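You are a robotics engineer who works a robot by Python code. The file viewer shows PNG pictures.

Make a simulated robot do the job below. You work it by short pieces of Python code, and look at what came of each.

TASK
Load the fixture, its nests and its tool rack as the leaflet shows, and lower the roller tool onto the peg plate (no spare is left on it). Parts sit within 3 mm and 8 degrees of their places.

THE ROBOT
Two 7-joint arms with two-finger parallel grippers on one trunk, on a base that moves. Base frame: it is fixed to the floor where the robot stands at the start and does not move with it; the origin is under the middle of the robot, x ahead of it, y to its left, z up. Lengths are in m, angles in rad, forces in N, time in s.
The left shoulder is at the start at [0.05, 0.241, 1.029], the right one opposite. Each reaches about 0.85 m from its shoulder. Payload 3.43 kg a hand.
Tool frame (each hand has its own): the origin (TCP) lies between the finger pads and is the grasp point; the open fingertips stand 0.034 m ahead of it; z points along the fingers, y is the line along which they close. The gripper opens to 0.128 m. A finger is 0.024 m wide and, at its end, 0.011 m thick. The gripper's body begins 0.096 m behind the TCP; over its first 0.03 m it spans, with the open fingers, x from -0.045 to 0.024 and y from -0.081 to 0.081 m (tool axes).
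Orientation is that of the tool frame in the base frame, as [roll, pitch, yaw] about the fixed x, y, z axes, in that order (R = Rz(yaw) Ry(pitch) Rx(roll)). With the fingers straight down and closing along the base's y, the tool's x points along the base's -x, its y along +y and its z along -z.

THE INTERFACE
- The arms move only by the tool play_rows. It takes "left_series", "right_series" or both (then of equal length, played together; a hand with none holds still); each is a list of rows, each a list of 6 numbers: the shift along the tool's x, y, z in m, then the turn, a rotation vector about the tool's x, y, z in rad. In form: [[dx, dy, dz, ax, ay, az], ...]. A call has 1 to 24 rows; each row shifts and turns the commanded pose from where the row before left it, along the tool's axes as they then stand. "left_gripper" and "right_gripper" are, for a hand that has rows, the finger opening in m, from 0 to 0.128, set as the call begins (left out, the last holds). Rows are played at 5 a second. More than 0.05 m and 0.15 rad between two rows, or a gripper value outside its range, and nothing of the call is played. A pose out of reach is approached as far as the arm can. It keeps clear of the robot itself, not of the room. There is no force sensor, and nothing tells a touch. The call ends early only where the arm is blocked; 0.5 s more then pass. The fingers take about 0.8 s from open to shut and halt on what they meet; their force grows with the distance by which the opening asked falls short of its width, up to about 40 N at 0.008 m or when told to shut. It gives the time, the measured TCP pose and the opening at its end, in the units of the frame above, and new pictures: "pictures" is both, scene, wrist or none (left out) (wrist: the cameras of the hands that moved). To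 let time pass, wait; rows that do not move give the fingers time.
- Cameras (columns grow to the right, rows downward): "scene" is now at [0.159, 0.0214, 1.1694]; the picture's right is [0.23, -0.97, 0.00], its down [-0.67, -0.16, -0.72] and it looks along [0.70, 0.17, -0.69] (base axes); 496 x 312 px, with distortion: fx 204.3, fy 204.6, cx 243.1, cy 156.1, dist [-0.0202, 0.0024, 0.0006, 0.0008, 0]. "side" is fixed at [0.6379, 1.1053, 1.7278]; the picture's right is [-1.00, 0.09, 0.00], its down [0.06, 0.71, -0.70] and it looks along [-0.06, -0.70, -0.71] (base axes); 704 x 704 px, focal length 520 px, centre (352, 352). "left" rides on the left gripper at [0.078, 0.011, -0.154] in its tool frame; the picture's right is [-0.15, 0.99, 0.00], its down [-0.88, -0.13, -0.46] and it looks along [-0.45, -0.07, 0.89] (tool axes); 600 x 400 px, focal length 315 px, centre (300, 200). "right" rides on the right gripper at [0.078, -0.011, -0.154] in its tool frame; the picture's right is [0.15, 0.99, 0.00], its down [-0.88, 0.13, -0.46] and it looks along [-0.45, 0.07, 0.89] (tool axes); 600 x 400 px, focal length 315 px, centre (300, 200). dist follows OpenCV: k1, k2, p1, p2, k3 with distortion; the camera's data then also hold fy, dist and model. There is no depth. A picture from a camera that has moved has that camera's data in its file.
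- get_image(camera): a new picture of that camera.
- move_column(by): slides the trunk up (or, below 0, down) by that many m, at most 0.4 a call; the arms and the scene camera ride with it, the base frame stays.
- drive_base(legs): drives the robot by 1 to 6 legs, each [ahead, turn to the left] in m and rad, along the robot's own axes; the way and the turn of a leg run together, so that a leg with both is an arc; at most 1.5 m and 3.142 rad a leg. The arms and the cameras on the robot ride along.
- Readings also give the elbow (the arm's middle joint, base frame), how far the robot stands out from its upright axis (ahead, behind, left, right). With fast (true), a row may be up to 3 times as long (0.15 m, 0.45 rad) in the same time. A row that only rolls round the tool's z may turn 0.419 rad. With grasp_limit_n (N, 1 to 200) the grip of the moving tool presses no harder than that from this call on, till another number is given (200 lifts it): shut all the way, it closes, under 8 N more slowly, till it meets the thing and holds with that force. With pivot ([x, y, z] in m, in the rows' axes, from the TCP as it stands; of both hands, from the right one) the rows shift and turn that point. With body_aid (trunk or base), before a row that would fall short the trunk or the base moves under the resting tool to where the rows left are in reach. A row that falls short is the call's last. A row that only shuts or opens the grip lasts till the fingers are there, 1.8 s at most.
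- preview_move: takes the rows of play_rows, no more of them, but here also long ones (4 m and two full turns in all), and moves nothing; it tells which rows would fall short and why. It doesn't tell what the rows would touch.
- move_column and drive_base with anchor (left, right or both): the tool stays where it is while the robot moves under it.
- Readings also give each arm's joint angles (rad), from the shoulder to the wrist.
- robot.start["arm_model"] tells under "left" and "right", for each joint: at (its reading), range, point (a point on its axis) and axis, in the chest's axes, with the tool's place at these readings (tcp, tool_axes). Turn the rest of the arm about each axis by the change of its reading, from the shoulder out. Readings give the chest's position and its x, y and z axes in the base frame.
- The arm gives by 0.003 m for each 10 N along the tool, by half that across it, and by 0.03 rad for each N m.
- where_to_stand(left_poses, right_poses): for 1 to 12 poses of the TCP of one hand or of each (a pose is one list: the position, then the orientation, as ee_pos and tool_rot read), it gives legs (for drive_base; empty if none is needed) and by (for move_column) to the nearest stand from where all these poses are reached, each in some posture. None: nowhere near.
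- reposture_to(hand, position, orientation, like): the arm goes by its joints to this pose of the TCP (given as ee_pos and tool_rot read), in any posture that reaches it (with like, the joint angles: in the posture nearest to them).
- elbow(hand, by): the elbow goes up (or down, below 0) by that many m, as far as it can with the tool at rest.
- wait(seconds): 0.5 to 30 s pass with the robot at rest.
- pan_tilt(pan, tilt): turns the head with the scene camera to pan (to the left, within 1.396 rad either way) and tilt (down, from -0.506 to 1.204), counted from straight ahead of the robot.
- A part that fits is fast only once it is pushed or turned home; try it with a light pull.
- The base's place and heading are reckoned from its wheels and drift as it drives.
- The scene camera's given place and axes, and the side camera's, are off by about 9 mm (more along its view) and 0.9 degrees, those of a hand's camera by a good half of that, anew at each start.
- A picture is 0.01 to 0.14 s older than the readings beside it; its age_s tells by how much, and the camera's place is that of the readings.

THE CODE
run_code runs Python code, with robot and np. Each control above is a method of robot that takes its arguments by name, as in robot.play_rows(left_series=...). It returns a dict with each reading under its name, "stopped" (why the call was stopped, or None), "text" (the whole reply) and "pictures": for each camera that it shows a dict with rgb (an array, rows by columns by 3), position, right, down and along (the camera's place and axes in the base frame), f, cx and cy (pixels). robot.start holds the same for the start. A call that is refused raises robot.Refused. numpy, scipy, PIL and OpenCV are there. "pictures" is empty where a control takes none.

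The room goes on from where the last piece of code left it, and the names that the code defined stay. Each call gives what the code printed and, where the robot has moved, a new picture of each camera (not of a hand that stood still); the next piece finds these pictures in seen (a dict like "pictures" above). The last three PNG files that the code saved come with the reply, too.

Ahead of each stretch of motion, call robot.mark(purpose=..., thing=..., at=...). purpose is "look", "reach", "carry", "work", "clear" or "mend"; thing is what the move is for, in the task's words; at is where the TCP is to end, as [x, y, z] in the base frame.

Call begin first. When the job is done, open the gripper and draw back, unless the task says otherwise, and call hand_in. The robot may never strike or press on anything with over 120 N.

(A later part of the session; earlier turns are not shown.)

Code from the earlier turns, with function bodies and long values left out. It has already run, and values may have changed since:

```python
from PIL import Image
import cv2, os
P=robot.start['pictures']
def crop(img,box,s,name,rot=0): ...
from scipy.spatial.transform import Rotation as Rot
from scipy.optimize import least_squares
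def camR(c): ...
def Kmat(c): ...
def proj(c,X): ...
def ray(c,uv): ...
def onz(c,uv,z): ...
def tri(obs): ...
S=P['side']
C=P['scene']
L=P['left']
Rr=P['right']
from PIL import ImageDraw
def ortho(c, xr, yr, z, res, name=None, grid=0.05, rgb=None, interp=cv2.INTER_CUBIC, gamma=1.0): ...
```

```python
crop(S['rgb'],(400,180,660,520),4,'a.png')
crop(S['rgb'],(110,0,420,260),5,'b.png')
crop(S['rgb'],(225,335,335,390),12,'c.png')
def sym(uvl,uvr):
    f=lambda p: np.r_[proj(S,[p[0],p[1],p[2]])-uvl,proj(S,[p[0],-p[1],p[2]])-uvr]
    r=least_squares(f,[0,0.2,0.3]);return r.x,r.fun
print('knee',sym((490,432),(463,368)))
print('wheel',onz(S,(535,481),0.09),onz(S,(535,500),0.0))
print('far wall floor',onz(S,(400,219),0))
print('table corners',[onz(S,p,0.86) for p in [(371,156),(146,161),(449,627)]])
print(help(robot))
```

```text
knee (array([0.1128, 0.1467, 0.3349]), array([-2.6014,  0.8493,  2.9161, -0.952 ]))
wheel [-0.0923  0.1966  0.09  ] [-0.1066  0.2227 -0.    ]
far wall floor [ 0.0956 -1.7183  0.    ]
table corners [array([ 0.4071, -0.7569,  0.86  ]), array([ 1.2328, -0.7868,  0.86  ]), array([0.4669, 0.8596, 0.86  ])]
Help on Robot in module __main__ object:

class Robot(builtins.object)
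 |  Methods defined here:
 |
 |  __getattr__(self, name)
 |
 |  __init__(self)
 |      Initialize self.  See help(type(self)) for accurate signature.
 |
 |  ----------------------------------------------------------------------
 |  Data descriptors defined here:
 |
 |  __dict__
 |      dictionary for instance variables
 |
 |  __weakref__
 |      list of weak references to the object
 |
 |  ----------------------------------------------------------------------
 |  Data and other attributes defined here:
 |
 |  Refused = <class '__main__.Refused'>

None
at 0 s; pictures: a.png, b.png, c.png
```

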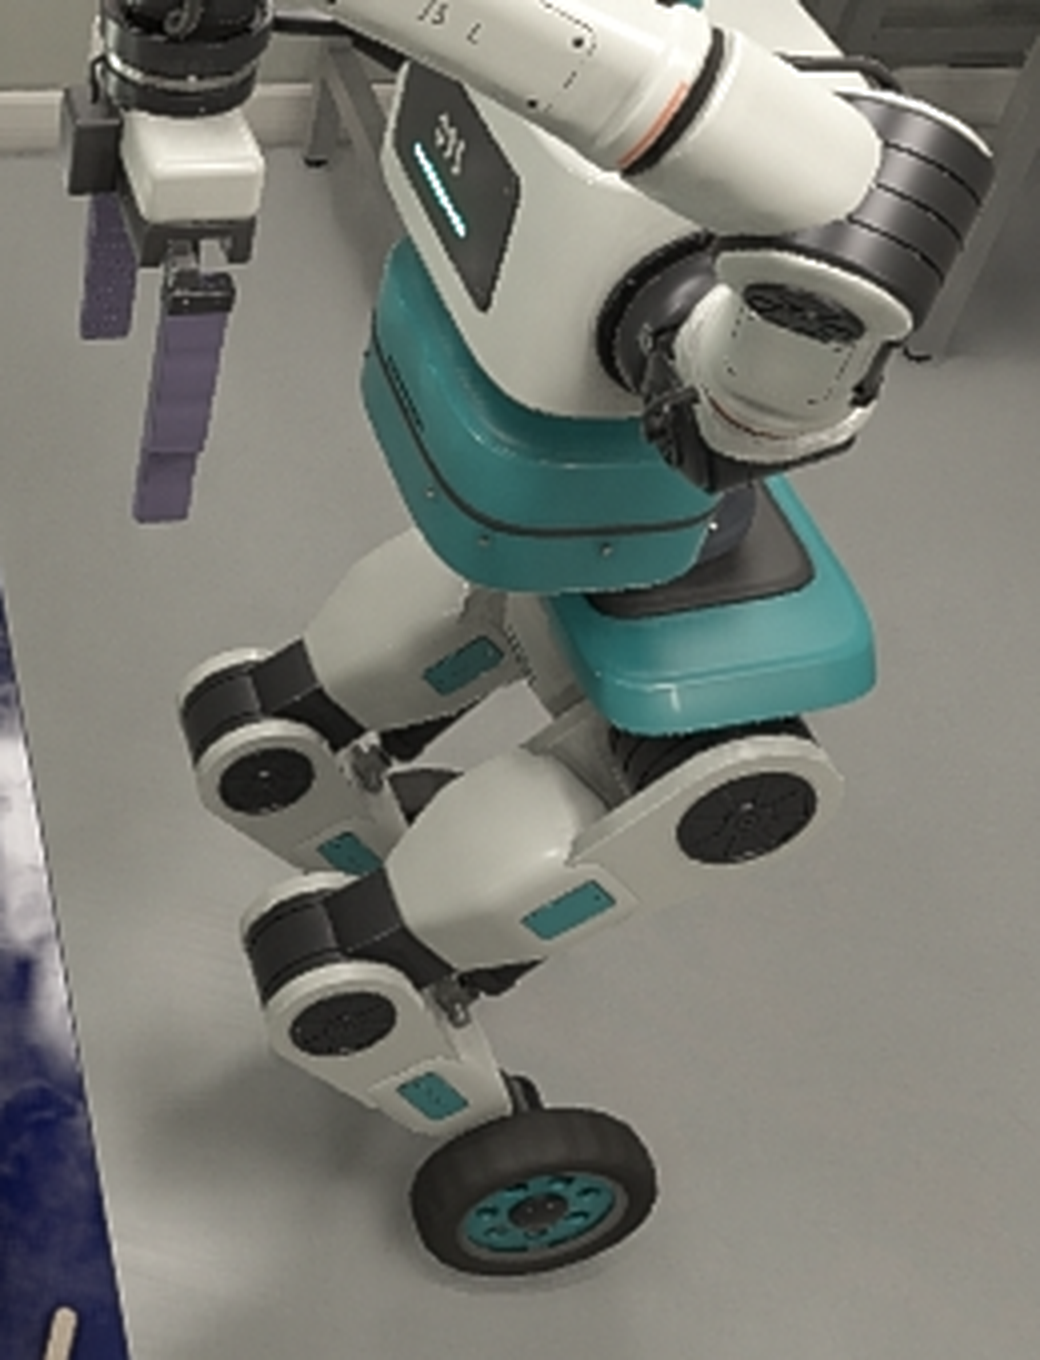

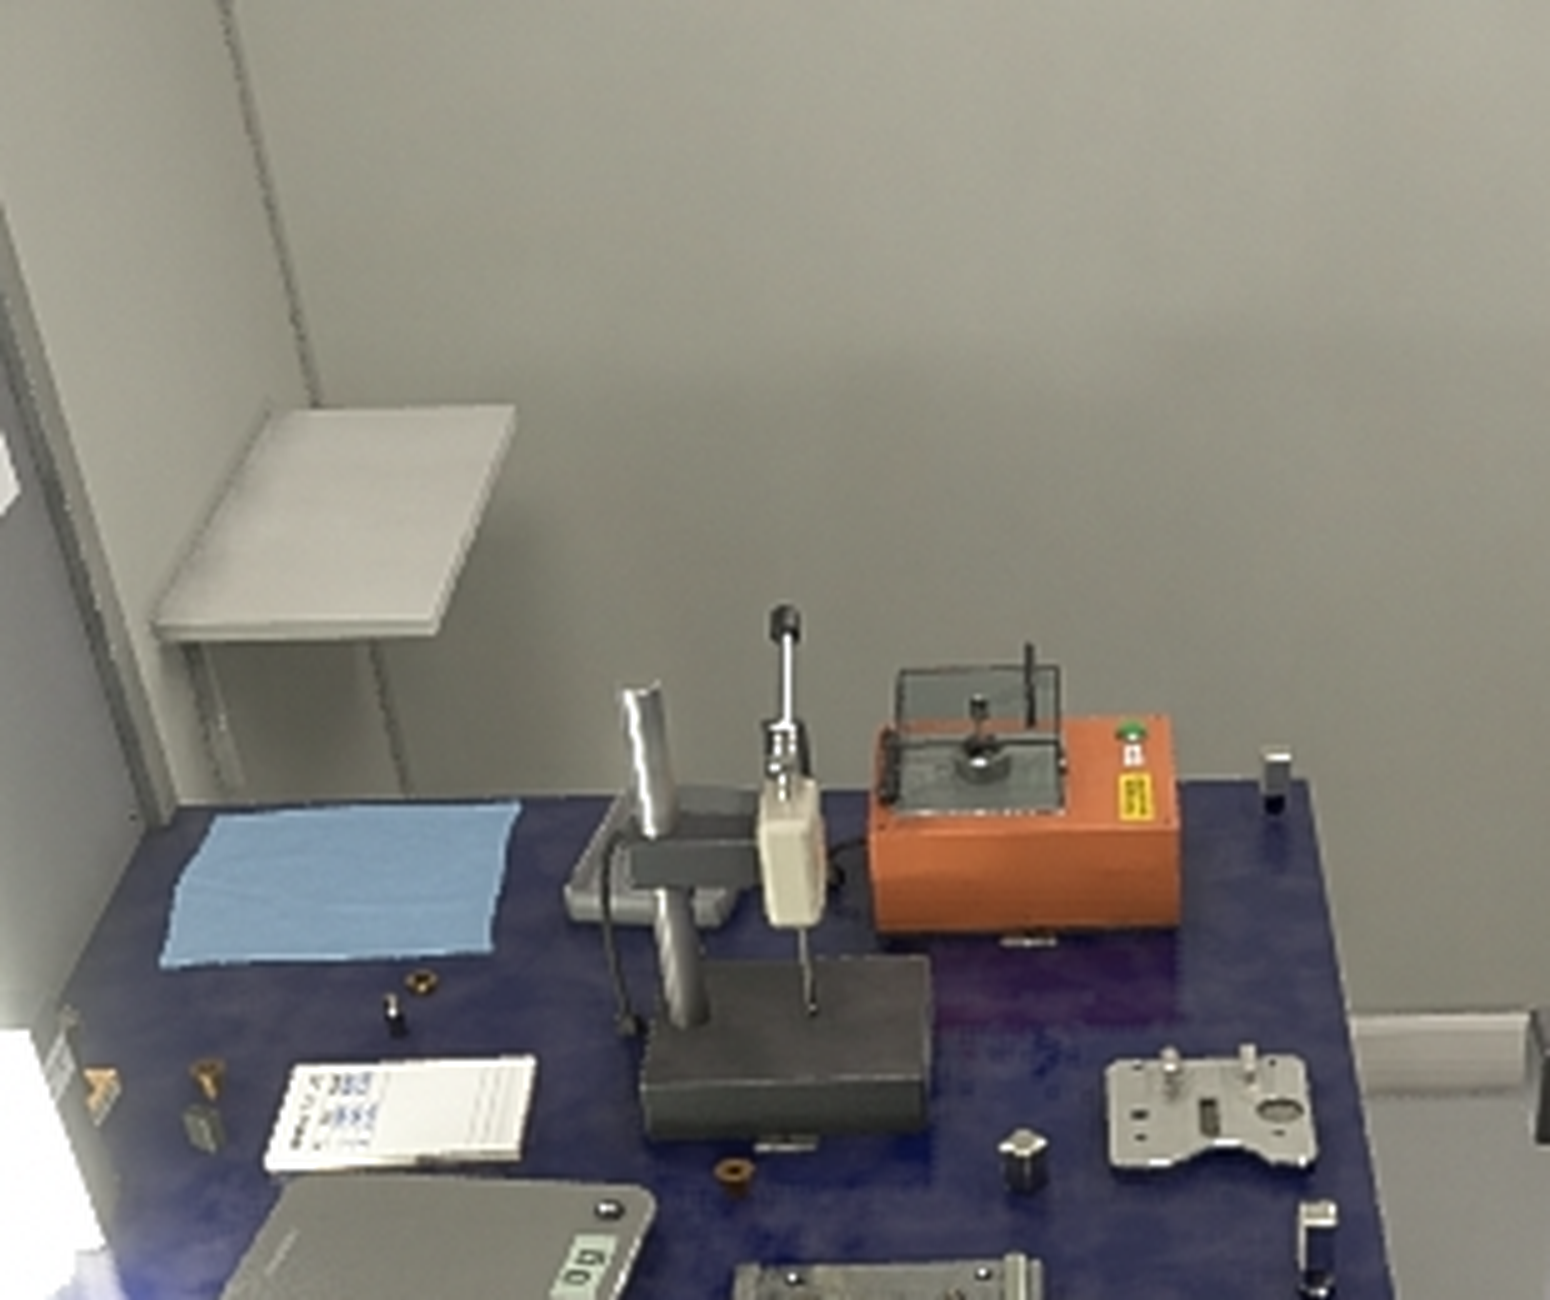

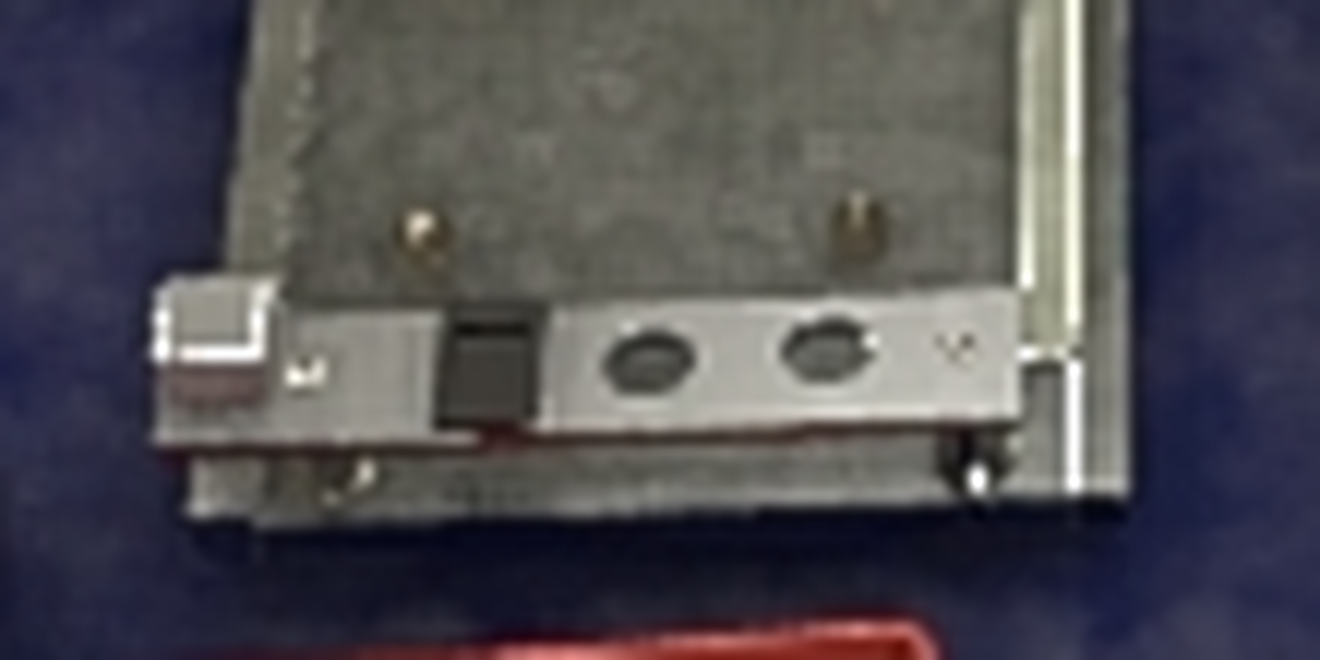

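```python
def onplane(c,uv,ax,val):
    d=ray(c,uv); return c['position']+d*(val-c['position'][ax])/d[ax]
print('shelf',onplane(S,(141,125),0,1.26),onplane(S,(164,82),0,1.26))
print('blue table leg',onz(S,(632,270),0),onz(S,(682,325),0),onz(S,(479,221),0), 'top',onz(S,(630,112),0.8),onz(S,(510,65),0.8),onz(S,(704,110),0.8))
print('gauge col top',tri([(S,(238,138)),(C,(478,3.5))]))
print('gauge col base',tri([(S,(248,203)),(C,(424,87))]))
print('gauge tip',tri([(S,(272.5,201.5)),(C,(434,99))]))
print('bush3',tri([(S,(151.3,214.5)),(C,(392.7,61.5))]))
print('grey',tri([(S,(150,222)),(C,(378,60))]))
print('shaft2 base',tri([(S,(189,206)),(C,(417,76))]),tri([(S,(188,199.5)),(C,(420,70))]))
print('spacer2',tri([(S,(194,196.5)),(C,(436,79))]))
print('shaft1',tri([(S,(242,283)),(C,(302,86))]),tri([(S,(240.7,276)),(C,(304,80.5))]))
print('black',onz(C,(465.5,101),0.866),'red',onz(C,(144,69),0.868))
for nm,p in [('bush3',[1.12,-0.37]),('shaft2',[1.03,-0.44]),('spacer1',[0.909,0.636]),('key2',[0.94,0.26]),('fix',[0.78,0.1]),('black',[0.85,-0.51])]:
    try:
        r=robot.where_to_stand(right_poses=[p+[0.90,np.pi,0,np.pi]]); print(nm,r['text'])
    except Exception as e: print(nm,e)
```

```text
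shelf [ 1.26   -0.9378  0.9307] [ 1.26   -1.4387  0.9192]
blue table leg [-1.1001 -1.0869  0.    ] [-1.1378 -0.6338  0.    ] [-0.3884 -1.6535  0.    ] top [-0.8407 -1.2306  0.8   ] [-0.4896 -1.9233  0.8   ] [-1.1917 -1.2243  0.8   ]
gauge col top (array([ 0.8321, -0.3641,  1.1093]), [array([-0. ,  0.2]), array([ 0.3, -0.3])])
gauge col base (array([ 0.8322, -0.361 ,  0.9096]), [array([0.1, 0.3]), array([ 0.3, -0.3])])
gauge tip (array([ 0.7571, -0.3588,  0.911 ]), [array([0.1, 0.7]), array([ 0.8, -0.6])])
bush3 (array([ 1.132 , -0.3674,  0.8821]), [array([0. , 0.1]), array([ 0.1, -0.1])])
grey (array([ 1.1233, -0.3096,  0.8877]), [array([0.2, 1. ]), array([ 0.6, -0.6])])
shaft2 base (array([ 1.028 , -0.4282,  0.8709]), [array([0. , 0.2]), array([ 0.2, -0.2])]) (array([ 1.0256, -0.4258,  0.8942]), [array([0.1, 0.5]), array([ 0.4, -0.3])])
spacer2 (array([ 1.0201, -0.4891,  0.87  ]), [array([0. , 0.3]), array([ 0.3, -0.2])])
shaft1 (array([ 0.8354, -0.0165,  0.8703]), [array([-0. , -0.1]), array([-0.1,  0.1])]) (array([ 0.8357, -0.0197,  0.89  ]), [array([0.1, 0.2]), array([ 0.1, -0.2])])
black [ 0.8671 -0.5128  0.866 ] red [0.8537 0.588  0.868 ]
bush3 legs: None
by: None
shaft2 legs: None
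by: None
spacer1 legs: [[0.0, 1.25], [1.1859, 0.0], [0.0, -0.726]]
by: 0.0
key2 legs: [[0.0, 1.107], [0.3354, 0.0], [0.0, -0.059]]
by: 0.1
fix legs: [[0.0, 1.107], [0.3354, 0.0], [0.0, -0.583]]
by: 0.0
black legs: [[0.0, -1.107], [0.3354, 0.0], [0.0, 2.154]]
by: 0.1
at 0 s; pictures: scene, side
```

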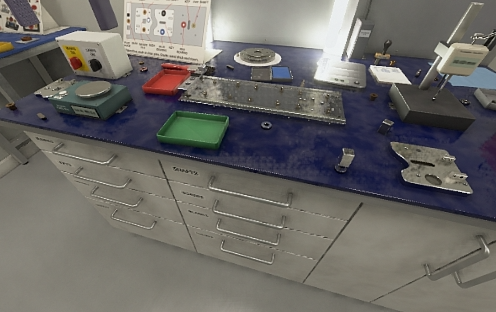

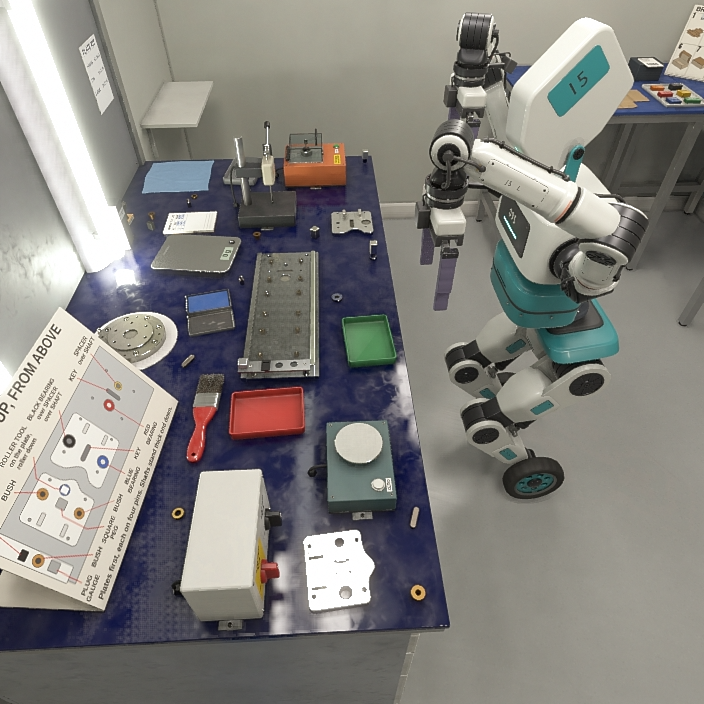

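```python
robot.mark(purpose="look",thing="parts at the right end of the bench",at=[0.3032,-0.0195,1.208])
r=robot.pan_tilt(pan=-0.55,tilt=0.45)
C2=r['pictures']['scene']
print(r['text'])
crop(C2['rgb'],(120,40,440,260),5,'a.png')
```

```text
time: 1.5
left_ee_pos: [0.4226, 0.3378, 1.1452]
left_tool_rot: [3.14, 0.001, 3.14]
left_opening: 0.1278
left_joint angles: [-0.38, 2.494, 0.761, 1.23, 2.354, -1.937, 0.347]
left_elbow: [0.1583, 0.4154, 1.2602]
right_ee_pos: [0.3032, -0.0195, 1.208]
right_tool_rot: [3.14, 0.0, -3.141]
right_opening: 0.1281
right_joint angles: [2.648, 0.136, -1.665, 1.147, -0.564, 2.011, -1.941]
right_elbow: [0.1966, -0.2606, 1.3024]
trunk travel left (down, up): [-0.2, 0.201]
robot x, y, heading: [-0.0014, 0.0049, 0.005]
stands out: [0.467, 0.28, 0.489, 0.328]
chest position: [0.0003, -0.0, 1.029]
chest axes: [[1.0, 0.0, 0.0], [0.0, 1.0, 0.0], [0.0, 0.0, 1.0]]
head pan, tilt: [-0.552, 0.45]
at 2 s; pictures: scene, side, a.png
```

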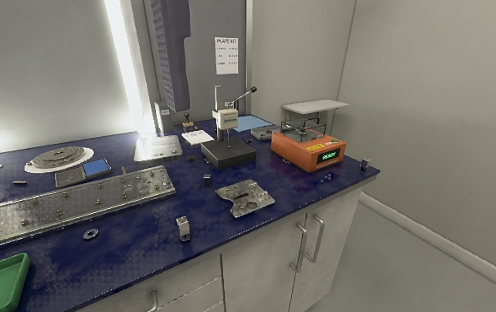

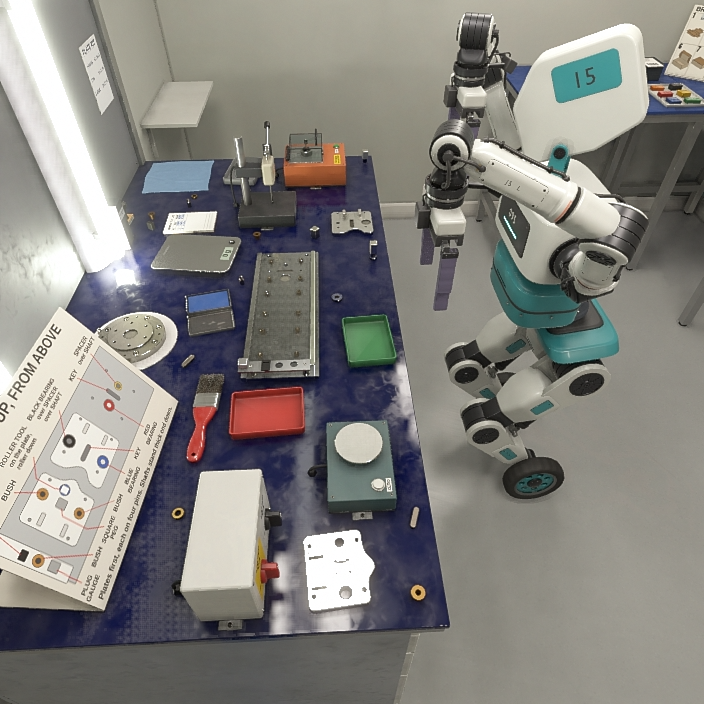

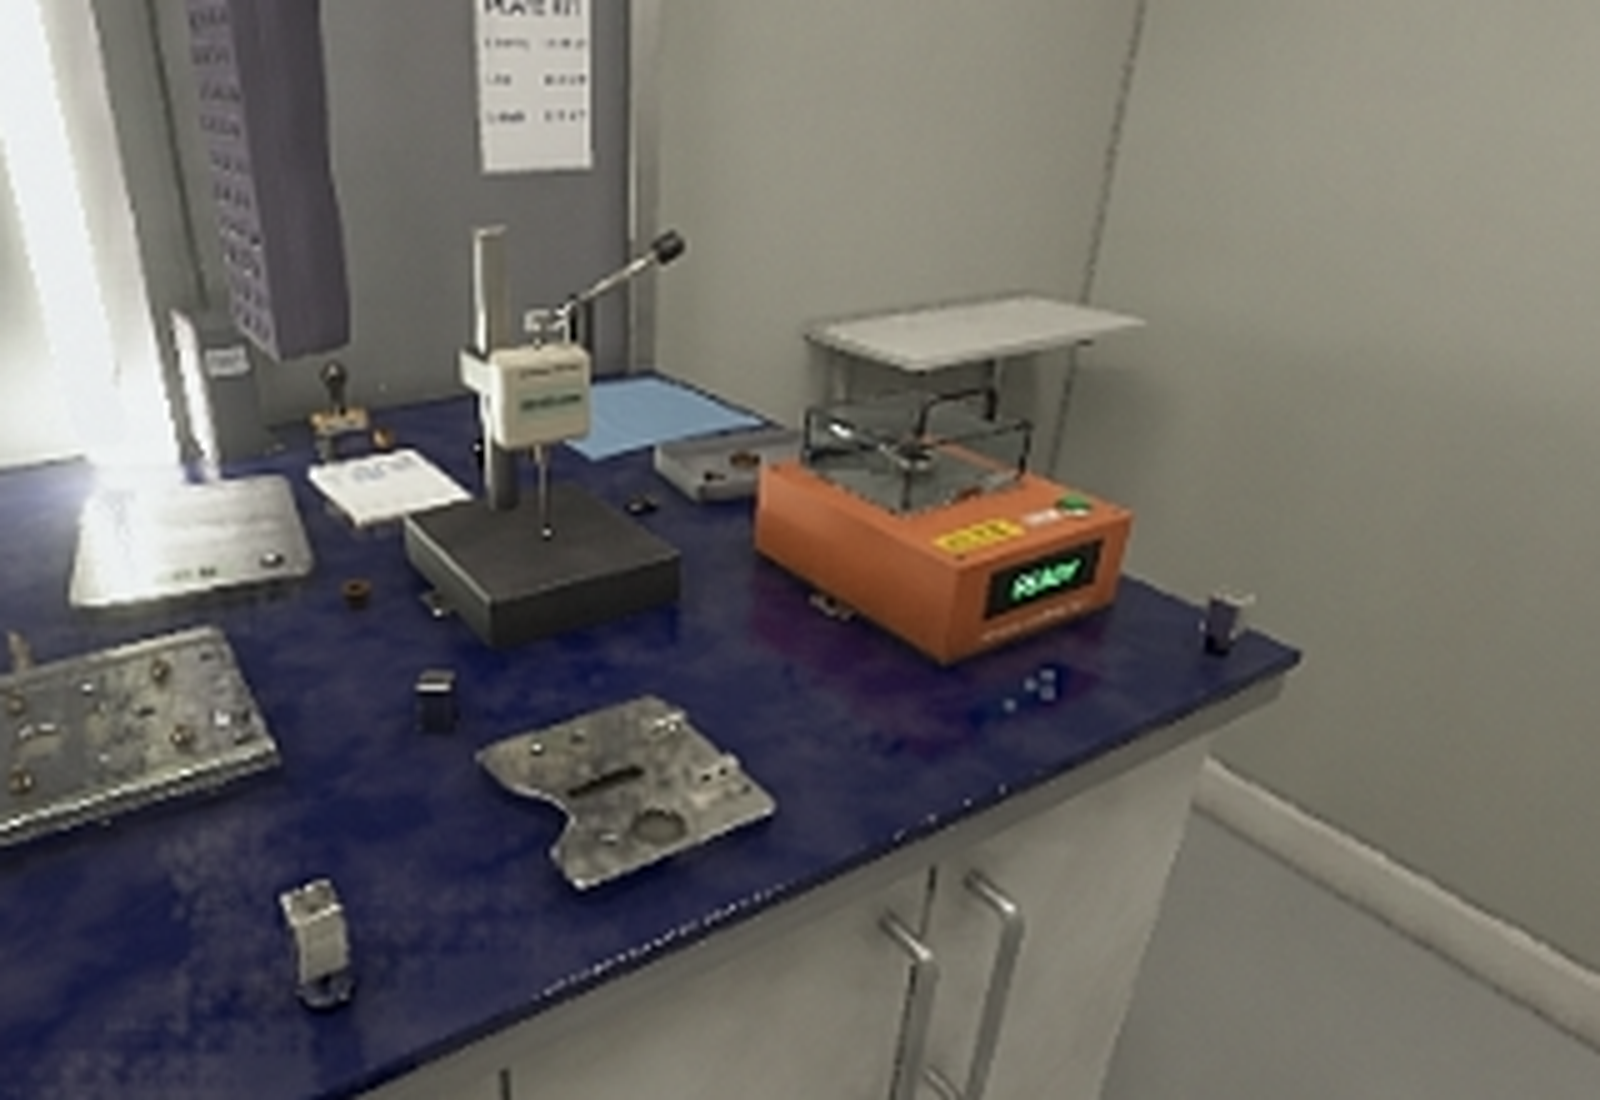

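```python
print('knob',tri([(S,(267,124)),(C2,(253.6,89))]))
print('plug top',tri([(S,(365.3,151.5)),(C2,(366.5,160))]),'base',tri([(S,(365,162)),(C2,(363.5,169.5))]))
print('corner',tri([(S,(371.5,156)),(C2,(380,171))]))
print('black',tri([(C,(465.5,101)),(C2,(248.2,141))]),onz(C2,(248.2,141),0.866))
print('orange top corner',tri([(S,(345.6,163)),(C2,(311,154))]))
print('handle1',tri([(C2,(305.5,231.5)),(Rr,(131,102))]), tri([(C2,(322.5,222)),(Rr,(101,96))]))
print('handle1b',tri([(C2,(305.5,231.5)),(Rr,(86,117))]), tri([(C2,(322.5,222)),(Rr,(48,110))]))
print('drawer handle',tri([(C,(210,188)),(Rr,(384,172))]),tri([(C,(289,205)),(Rr,(289,155.5))]))
print('edge L cam',onz(L,(0,161),0.86),onz(L,(599,92),0.86))
print('edge R cam',onz(Rr,(0,124),0.86),onz(Rr,(599,224),0.86))
print('edge C cam',onz(C,(0,117),0.86),onz(C,(495,216.5),0.86))
AM=robot.start['arm_model']
def fk(q,hand='right',full=False):
    m=AM[hand];R=np.eye(3);t=np.zeros(3);pts=[];axs=[]
    for i in range(7):
        p=np.array(m['point'][i]);a=np.array(m['axis'][i]);a=a/np.linalg.norm(a)
        pts.append(R@p+t);axs.append(R@a)
        Ri=Rot.from_rotvec(a*(q[i]-m['at'][i])).as_matrix()
        t=t+R@(p-Ri@p);R=R@Ri
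    pos=R@np.array(m['tcp'])+t; Rt=R@np.array(m['tool_axes']).T
    return (pos,Rt,np.array(pts),np.array(axs)) if full else (pos,Rt)
for h in ['right','left']:
    p,R,pts,axs=fk(np.zeros(7),h,True);print(h,p,'\n',R,'\n',np.c_[pts,axs])
```

```text
knob (array([ 0.7547, -0.4631,  1.1052]), [array([-0. ,  0.4]), array([ 0.1, -0.3])])
plug top (array([ 0.4377, -0.677 ,  0.9144]), [array([0., 0.]), array([ 0., -0.])]) base (array([ 0.4384, -0.6764,  0.8783]), [array([-0. , -0.6]), array([-0.3,  0.6])])
corner (array([ 0.4094, -0.7235,  0.8751]), [array([0. , 0.1]), array([ 0. , -0.1])])
black (array([ 0.8945, -0.5339,  0.8536]), [array([0. , 0.2]), array([-0.1, -0.1])]) [ 0.8669 -0.5164  0.866 ]
orange top corner (array([ 0.5192, -0.5141,  0.9475]), [array([0.2, 1.6]), array([ 0.6, -1.6])])
handle1 (array([ 0.3131, -0.2407,  0.9625]), [array([-11.3,  -0.4]), array([-12. , -10.6])]) (array([ 0.308 , -0.2702,  0.9717]), [array([-11.4,  -0.7]), array([-12.4, -11.8])])
handle1b (array([ 0.3993, -0.3853,  0.8066]), [array([-0.5,  0.1]), array([-0.7, -0.4])]) (array([ 0.3948, -0.4431,  0.8129]), [array([-0.2,  0. ]), array([-0.4, -0.2])])
drawer handle (array([0.4375, 0.1708, 0.7693]), [array([0.3, 0.1]), array([0.3, 0. ])]) (array([ 0.4307, -0.0217,  0.7728]), [array([1.1, 0.7]), array([1.3, 0.7])])
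edge L cam [ 0.4395 -0.1147  0.86  ] [0.4657 0.7338 0.86  ]
edge R cam [ 0.4144 -0.4876  0.86  ] [0.4474 0.5625 0.86  ]
edge C cam [0.4684 0.8067 0.86  ] [ 0.4297 -0.3555  0.86  ]
right [ 0.0498 -0.2412 -0.846 ] 
 [[-1.      0.      0.0001]
 [ 0.      1.     -0.0001]
 [-0.0001 -0.0001 -1.    ]] 
 [[ 0.05   -0.1768  0.      0.     -1.      0.    ]
 [ 0.05   -0.2412  0.     -1.      0.     -0.0001]
 [ 0.05   -0.2411 -0.093   0.     -0.0001 -1.    ]
 [ 0.0699 -0.2412 -0.31   -0.     -1.      0.0001]
 [ 0.0499 -0.2412 -0.406   0.     -0.0002 -1.    ]
 [ 0.0499 -0.2413 -0.61   -0.     -1.      0.0001]
 [ 0.0498 -0.2412 -0.665   0.0001 -0.0001 -1.    ]]
left [ 0.05   0.241 -0.846] 
 [[-1.      0.0001 -0.0001]
 [ 0.0001  1.      0.0001]
 [ 0.0001  0.0001 -1.    ]] 
 [[ 0.05    0.1767  0.      0.     -1.      0.    ]
 [ 0.05    0.2411  0.      1.      0.     -0.    ]
 [ 0.05    0.2411 -0.0931 -0.     -0.0001  1.    ]
 [ 0.07    0.241  -0.3101 -0.     -1.     -0.    ]
 [ 0.05    0.2411 -0.406  -0.     -0.0001  1.    ]
 [ 0.05    0.241  -0.61   -0.0001 -1.     -0.0001]
 [ 0.0499  0.241  -0.665   0.0001 -0.0001  1.    ]]
at 2 s; pictures: none, as the robot has not moved
```

```python
def Rz(a): return Rot.from_euler('z',a).as_matrix()
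def Rdown(yaw_deg,tilt_deg=0.):
    # fingers down; the tool's +x (camera side) points to azimuth yaw; tilt>0 leans the fingertips toward the tool's -x (away from camera side)
    a=np.radians(yaw_deg)
    x=np.array([np.cos(a),np.sin(a),0]);z=np.array([0,0,-1.]);y=np.cross(z,x)
    return np.array([x,y,z]).T@Rot.from_euler('y',-np.radians(tilt_deg)).as_matrix()
def rpy2R(r): return Rot.from_euler('xyz',r).as_matrix()
def R2rpy(R): return Rot.from_matrix(R).as_euler('xyz')
def rows_from(p0,R0,poses):
    rows=[];p,R=np.array(p0,float),R0
    for pn,Rn in poses:
        rows.append([float(v) for v in np.r_[R.T@(np.array(pn)-p),Rot.from_matrix(R.T@Rn).as_rotvec()]]);p,R=np.array(pn,float),Rn
    return rows
st=r
p0=np.array(st['right_ee_pos']);R0=rpy2R(st['right_tool_rot'])
print(Rdown(180))
def shoulder_rel(az,d,z): return np.array([0.05+d*np.cos(np.radians(az)),-0.241+d*np.sin(np.radians(az)),z])
poses=[(shoulder_rel(az,0.48,0.80),Rdown(180+az)) for az in [0,-20,-40,-60,-80,-100,-120,-140,-160]]
pv=robot.preview_move(right_series=rows_from(p0,R0,poses))
print(pv.keys());print(pv['text'])
```

```text
[[-1.  0.  0.]
 [ 0.  1.  0.]
 [ 0.  0. -1.]]
dict_keys(['stopped', 'text', 'right hand would fall short', 'pictures'])
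right hand would fall short: row 7, 8, 9 (row 7: joint 2, 6 at its end (1 is at the shoulder); short by 0.1 m and 0.209 rad; another posture of the arm reaches the last pose; with body_aid the robot looks for a place from which the rows are in reach)
at 2 s; pictures: scene, side
```

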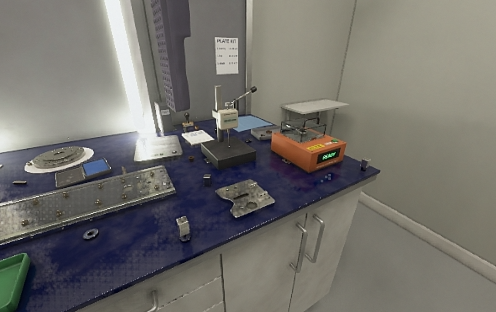

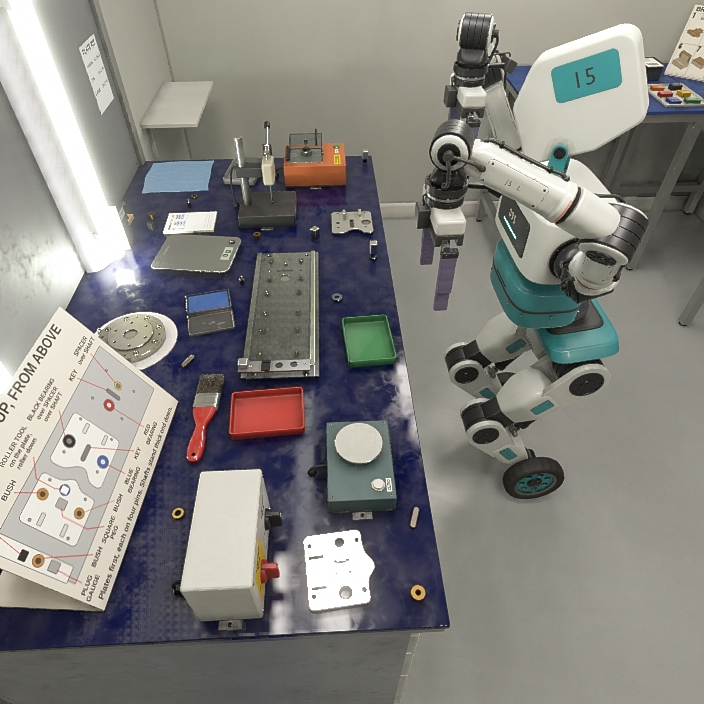

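```python
RNG=np.array(AM['right']['range'])
def ra(a,t): return Rot.from_rotvec(np.array(a,float)*t).as_matrix()
def ik_all(p,R,phis,hand='right'):
    # p,R in chest frame. returns list of (phi,branch,q,elbow)
    sg=-1 if hand=='right' else 1
    Sh=np.array([0.05,sg*0.2412,0]);W=p-R[:,2]*0.236-Sh;d=np.linalg.norm(W)
    l1=np.hypot(.02,.31);l2=np.hypot(.02,.30)
    if d>l1+l2-1e-4: return []
    inner=np.arccos((l1*l1+l2*l2-d*d)/(2*l1*l2))
    q4=np.pi-inner-(np.arctan2(.02,.31)+np.arctan2(.02,.30))*-1
    E0=np.array([.02,0,-.31])
    best=None
    for cand in (np.pi-inner+np.arctan2(.02,.31)+np.arctan2(.02,.30),):
        W0=E0+ra([0,-1,0],cand)@np.array([-.02,0,-.30]); q4=cand
    u0=W0/np.linalg.norm(W0);v0=E0-u0*(E0@u0);v0/=np.linalg.norm(v0)
    B0=np.array([u0,v0,np.cross(u0,v0)]).T
    u=W/d;up=np.array([0,0,1.])-u*u[2];up/=np.linalg.norm(up);s=np.cross(u,up)*(-sg)
    out=[]
    for ph in phis:
        v=up*np.cos(ph)+s*np.sin(ph)
        Rs=np.array([u,v,np.cross(u,v)]).T@B0.T
        a,b,c=Rot.from_matrix(Rs).as_euler('YXZ')
        Rw=(Rs@ra([0,-1,0],q4)).T@R@np.diag([-1,1,-1.])
        e,f,g=Rot.from_matrix(Rw).as_euler('ZYZ')
        wrap=lambda x:(x+np.pi)%(2*np.pi)-np.pi
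        for b1,(A,B,Cc) in enumerate([(a,b,c),(a+np.pi,np.pi-b,c+np.pi)]):
            for b2,(E,F,G) in enumerate([(e,f,g),(e+np.pi,-f,g+np.pi)]):
                q=wrap(np.array([-A,sg*B,sg*Cc,q4,sg*E,-F,sg*G]))
                mg=np.minimum(q-RNG[:,0],RNG[:,1]-q)
                out.append((ph,(b1,b2),q,Rs@E0+Sh,mg))
    return out
q=np.array(AM['right']['at']);p,R=fk(q)
for o in ik_all(p,R,np.radians(np.arange(0,90,5))):
    if np.abs(o[2]-q).max()<0.15: print(o, fk(o[2])[0]-p)
import warnings;warnings.filterwarnings('ignore')
def ranges(xs):
    if not xs: return '-'
    xs=sorted(xs);o=[];a=b=xs[0]
    for x in xs[1:]:
        if x-b>5.1:o.append((a,b));a=x
        b=x
    o.append((a,b));return ' '.join('%d..%d'%t for t in o)
for wz in [-0.09,0.03]:
  print('wrist above shoulder',wz,' phi: 0=up, 90=outward, -90=inward')
  for az in [40,20,0,-30,-60,-90,-110,-130,-150,-170]:
    line='%5d'%az
    for d in [0.28,0.4,0.5,0.58]:
        p=np.array([0.05+d*np.cos(np.radians(az)),-0.241+d*np.sin(np.radians(az)),wz-0.236])
        sol=ik_all(p,Rdown(180+az),np.radians(np.arange(-180,180,5)))
        t=[]
        for b1 in (0,1):
            t.append(ranges(list({int(round(np.degrees(o[0]))) for o in sol if o[1][0]==b1 and o[4][:6].min()>0.05})))
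        line+=' | %-16s/ %-14s'%tuple(t)
    print(line)
```

```text
(np.float64(0.7853981633974483), (0, 1), array([ 2.6955,  0.1289, -1.7478,  1.1462, -0.5081,  1.9849, -1.9873]), array([ 0.1869, -0.2615,  0.2781]), array([0.2716, 0.5303, 0.8179, 1.1113, 2.3542, 0.0223, 1.0147])) [0.     0.0001 0.0001]
(np.float64(0.8726646259971648), (0, 1), array([ 2.6489,  0.1352, -1.6678,  1.1462, -0.5622,  2.0094, -1.9419]), array([ 0.1983, -0.2633,  0.2721]), array([ 0.3181,  0.5367,  0.8978,  1.1113,  2.3001, -0.0022,  1.0601])) [0.     0.0001 0.0001]
(np.float64(0.9599310885968813), (0, 1), array([ 2.602 ,  0.1379, -1.5876,  1.1462, -0.6157,  2.0361, -1.8975]), array([ 0.2095, -0.264 ,  0.2656]), array([ 0.3651,  0.5393,  0.978 ,  1.1113,  2.2467, -0.0289,  1.1045])) [0.     0.     0.0001]
wrist above shoulder -0.09  phi: 0=up, 90=outward, -90=inward
   40 | 20..120         / -              | 20..130         / -              | 30..145         / -              | 90..105         / -             
   20 | 45..120         / -              | 40..130         / -              | 35..145         / -              | -180..-175 35..175/ -             
    0 | 60..120         / 45..60         | 50..130         / -              | 45..145         / -              | -180..-40 40..175/ -             
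  -30 | -55..-35 85..120/ 20..80         | -130..-115 -80..-30 70..130/ 20..70         | -145..-30 55..145/ 20..45         | -180..-35 45..175/ -             
  -60 | -120..10 105..120/ 0..120         | -130..20 95..130/ -10..130       | -145..5 85..145 / -30..90        | -180..-25 55..175/ -             
  -90 | -120..-15 110..120/ -50..50        | -130..-15 110..130/ -50..100       | -145..-10 105..145/ -50..145       | -180..-10 95..175/ -40..160      
 -110 | -120..-30 115..120/ -60..10        | -130..-35 115..130/ -60..30        | -145..-45 115..145/ -60..65        | -180..-150 -70..-70 120..175/ -180..-140 -75..-60 20..175
 -130 | -120..-50 115..120/ -65..-5        | -95..-60 115..130/ -70..-55 0..0  | -85..-80 125..145/ -145..-135 -90..-70 | -110..-95 140..170/ -180..-50 30..45 160..175
 -150 | -80..-80        / -              | -95..-90 115..130/ -130..-70      | -110..-95 125..145/ -145..-55      | -125..-125 150..155/ -150..-45     
 -170 | -105..-90       / -120..-70      | -120..-100      / -130..-55      | -130..-110 130..145/ -125..-50      | -               / -             
wrist above shoulder 0.03  phi: 0=up, 90=outward, -90=inward
   40 | 0..110          / -              | 5..110          / -              | 20..120         / -              | 65..110         / -             
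   20 | 35..110         / 60..70         | 35..110         / -              | 30..120         / -              | 35..150         / -             
    0 | 60..110         / 45..75         | 50..110         / 50..70         | 45..120         / -              | -150..-115 -65..-40 40..150/ -             
  -30 | -40..-20 100..110/ 35..100        | -110..-105 -70..-20 85..110/ 30..85         | -120..-25 65..120/ 25..75         | -150..-30 50..150/ 25..35        
  -60 | -110..-5 110..110/ 40..110        | -110..5 110..110/ 15..110        | -120..25 105..120/ -10..120       | -145..-5 80..145/ -35..85       
  -90 | -110..-15       / -              | -110..-15       / -65..-60 60..110 | -120..-15       / -65..120       | -145..-15 125..145/ -65..145      
 -110 | -110..-25       / -70..-55       | -110..-30       / -70..-15       | -120..-45       / -80..35        | -100..-85       / -145..-125 -95..-95 -25..145
 -130 | -110..-40       / -75..-35       | -110..-55       / -85..-60 -30..-20 | -               / -120..-90      | -               / -150..-65 15..25 145..150
 -150 | -100..-70       / -90..-90       | -100..-100      / -110..-85      | -120..-115      / -120..-65      | -               / -150..-50     
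 -170 | -110..-105      / -110..-75      | -               / -110..-60      | -               / -120..-50      | -               / -
at 2 s; pictures: none, as the robot has not moved
```

```python
robot.mark(purpose="reach",thing="plates",at=[0.4226,0.3378,1.315])
r=robot.move_column(by=0.17)
print(r['text'])
S2=robot.get_image(camera='side')['pictures']['side']
crop(S2['rgb'],(400,150,680,520),3.5,'a.png')
```

```text
time: 4.2
left_ee_pos: [0.4212, 0.3367, 1.3146]
left_tool_rot: [3.14, 0.001, -3.141]
left_opening: 0.1278
left_joint angles: [-0.38, 2.491, 0.763, 1.234, 2.353, -1.937, 0.349]
left_elbow: [0.1593, 0.4169, 1.4284]
right_ee_pos: [0.3052, -0.0216, 1.3775]
right_tool_rot: [3.14, 0.0, 3.14]
right_opening: 0.1281
right_joint angles: [2.648, 0.138, -1.665, 1.15, -0.564, 2.009, -1.939]
right_elbow: [0.1979, -0.2645, 1.473]
trunk travel left (down, up): [-0.37, 0.031]
robot x, y, heading: [-0.0014, 0.0049, 0.005]
stands out: [0.467, 0.28, 0.489, 0.328]
chest position: [0.0008, 0.0, 1.1986]
chest axes: [[1.0, 0.0, -0.0001], [0.0, 1.0, 0.0], [0.0001, 0.0, 1.0]]
head pan, tilt: [-0.552, 0.45]
at 4 s; pictures: scene, right, left, side, a.png
```

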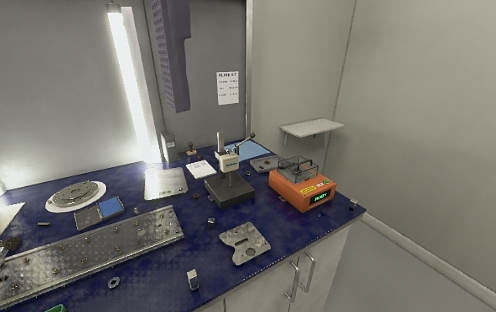

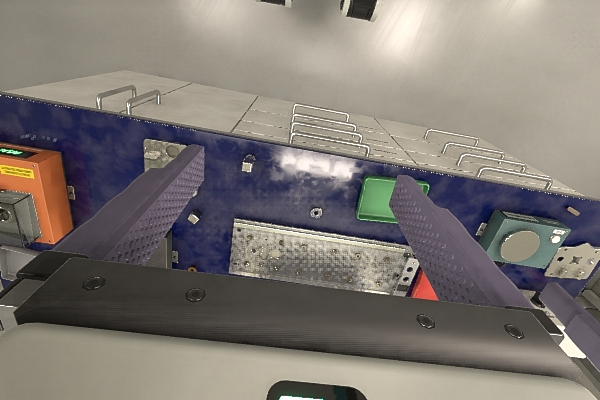

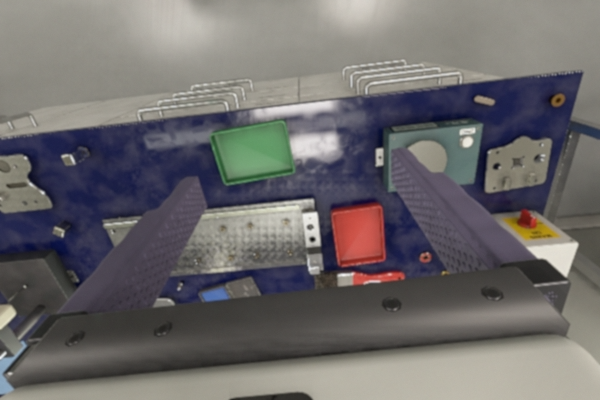

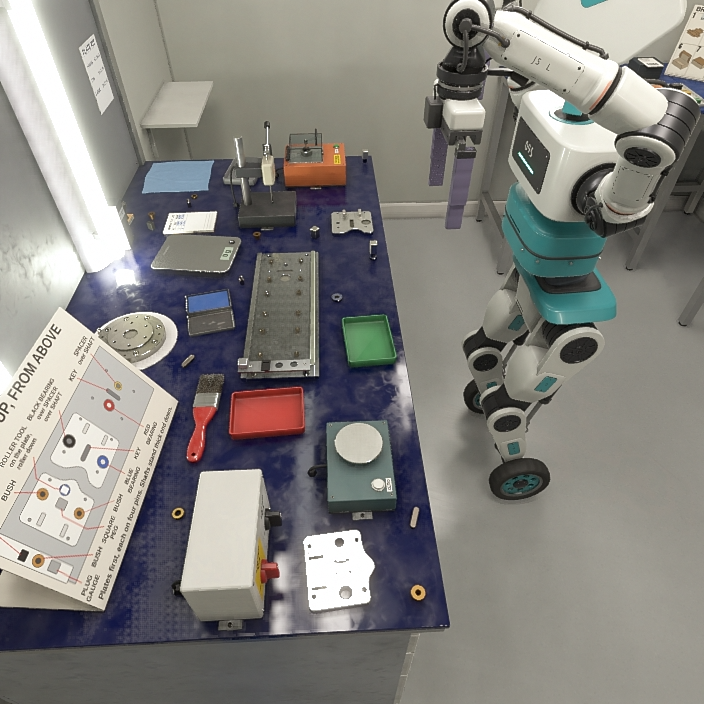

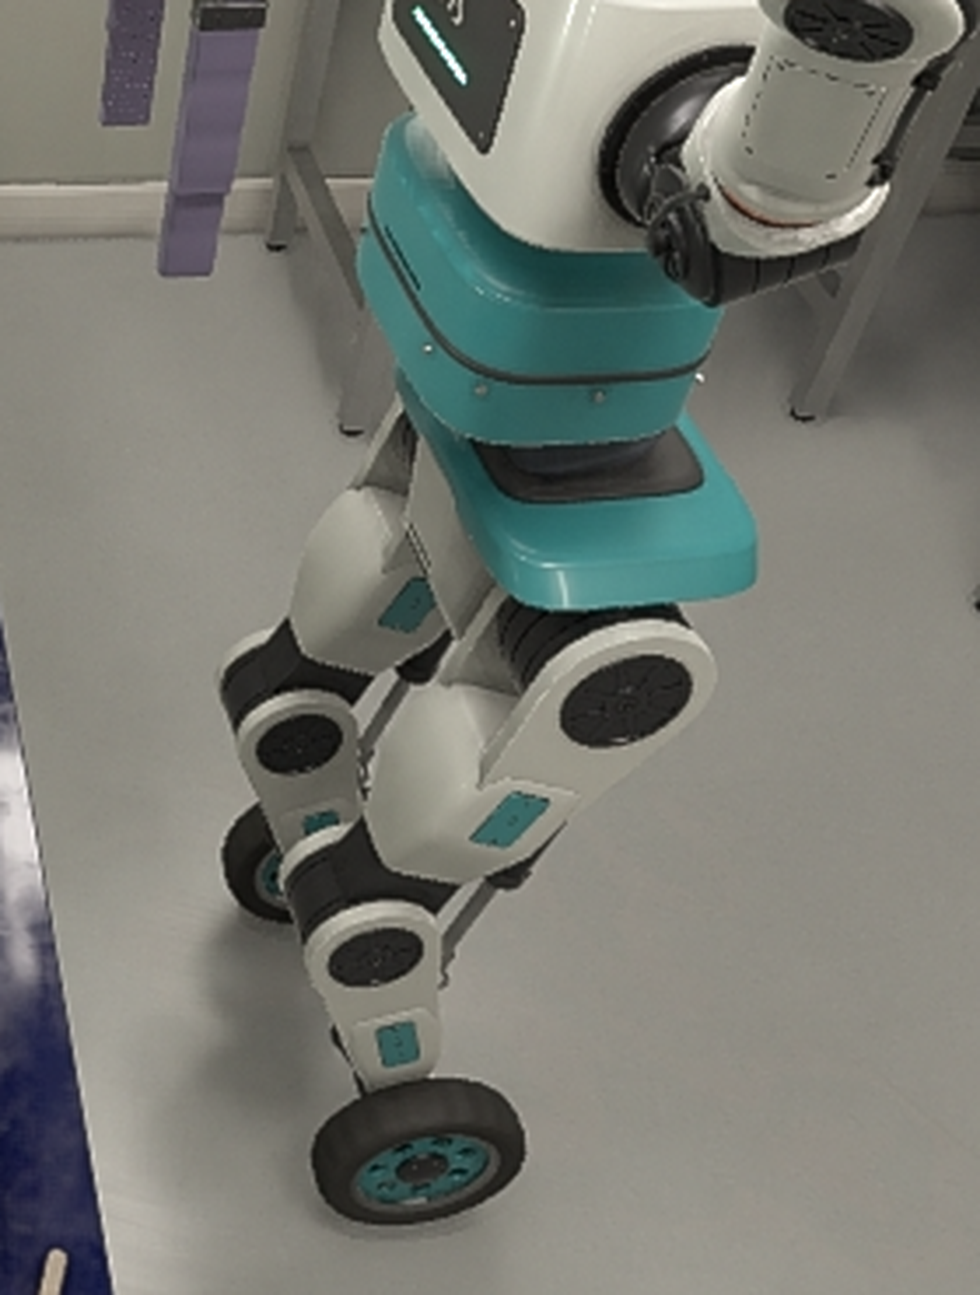

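```python
pics2={k:robot.get_image(camera=k)['pictures'][k] for k in ['left','right','scene']}
Sb=dict(S);Sb['position']=S['position']-np.array([0,0,0.1696])
A=lambda u,v:(400+u/4,180+v/4); B=lambda u,v:(400+u/3.5,150+v/3.5)
print('hip disc',tri([(S,A(747,818)),(Sb,B(626,702))]))
print('waist screw1',tri([(S,A(484,541)),(Sb,B(481,391))]))
print('waist screw2',tri([(S,A(606,550)),(Sb,B(599,397))]))
print('waist screw0',tri([(S,A(431,493)),(Sb,B(429,349))]))
print('hip cover front corner',tri([(S,A(643,687)),(Sb,B(551,573))]))
print('hip cover back corner',tri([(S,A(872,690)),(Sb,B(754,585))]))
print('knee new', [onplane(S,B(376,956),1,y) for y in (0.18,0.2)], 'front',onplane(S,B(305,950),1,0.2))
print('knee old', [onplane(S,A(343,1023),1,y) for y in (0.18,0.2)])
print('wheel',onz(S,B(421,1168),0.105),onz(S,B(280,875),0.105))
print('table leg',onz(S,B(350,432),0),onz(S,B(275,247),0),onz(S,B(803,415),0))
L2=pics2['left'];R2=pics2['right'];C3=pics2['scene']
print('red',tri([(L2,(425.7,257.7)),(C,(144,69))]))
print('blue',tri([(R2,(316.5,213)),(Rr,(320,254.5))]))
```

```text
hip disc (array([-0.1376,  0.1159,  0.5047]), [array([-12.5,   2.1]), array([13.4, -2.6])])
waist screw1 (array([0.1105, 0.1253, 0.8259]), [array([-0., -0.]), array([0., 0.])])
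waist screw2 (array([0.039 , 0.1484, 0.8331]), [array([-0.1, -0. ]), array([0.1, 0. ])])
waist screw0 (array([0.1332, 0.0801, 0.8304]), [array([-0., -0.]), array([0., 0.])])
hip cover front corner (array([-0.1041, -0.0099,  0.5311]), [array([-9.1,  0.7]), array([ 9.8, -1. ])])
hip cover back corner (array([-0.3491, -0.07  ,  0.4455]), [array([-10.2,   0.6]), array([10.9, -0.9])])
knee new [array([0.0763, 0.18  , 0.4276]), array([0.0884, 0.2   , 0.4557])] front [0.154  0.2    0.4717]
knee old [array([0.1335, 0.18  , 0.368 ]), array([0.1444, 0.2   , 0.3974])]
wheel [-0.0307  0.211   0.105 ] [ 0.0128 -0.1713  0.105 ]
table leg [-0.366  -1.1187  0.    ] [-0.3871 -1.6586  0.    ] [-1.0919 -1.1008  0.    ]
red (array([0.8371, 0.5733, 0.8758]), [array([ 0.3, -0.4]), array([ 0.2, -0.1])])
blue (array([0.6075, 0.0651, 0.8394]), [array([-0.,  0.]), array([ 0., -0.])])
at 4 s; pictures: none, as the robot has not moved
```

```python
crop(L2['rgb'],(280,190,400,290),7,'a.png')
crop(L2['rgb'],(465,80,585,200),7,'b.png')
crop(C3['rgb'],(160,130,290,210),8,'c.png')
```

```text
at 4 s; pictures: a.png, b.png, c.png
```

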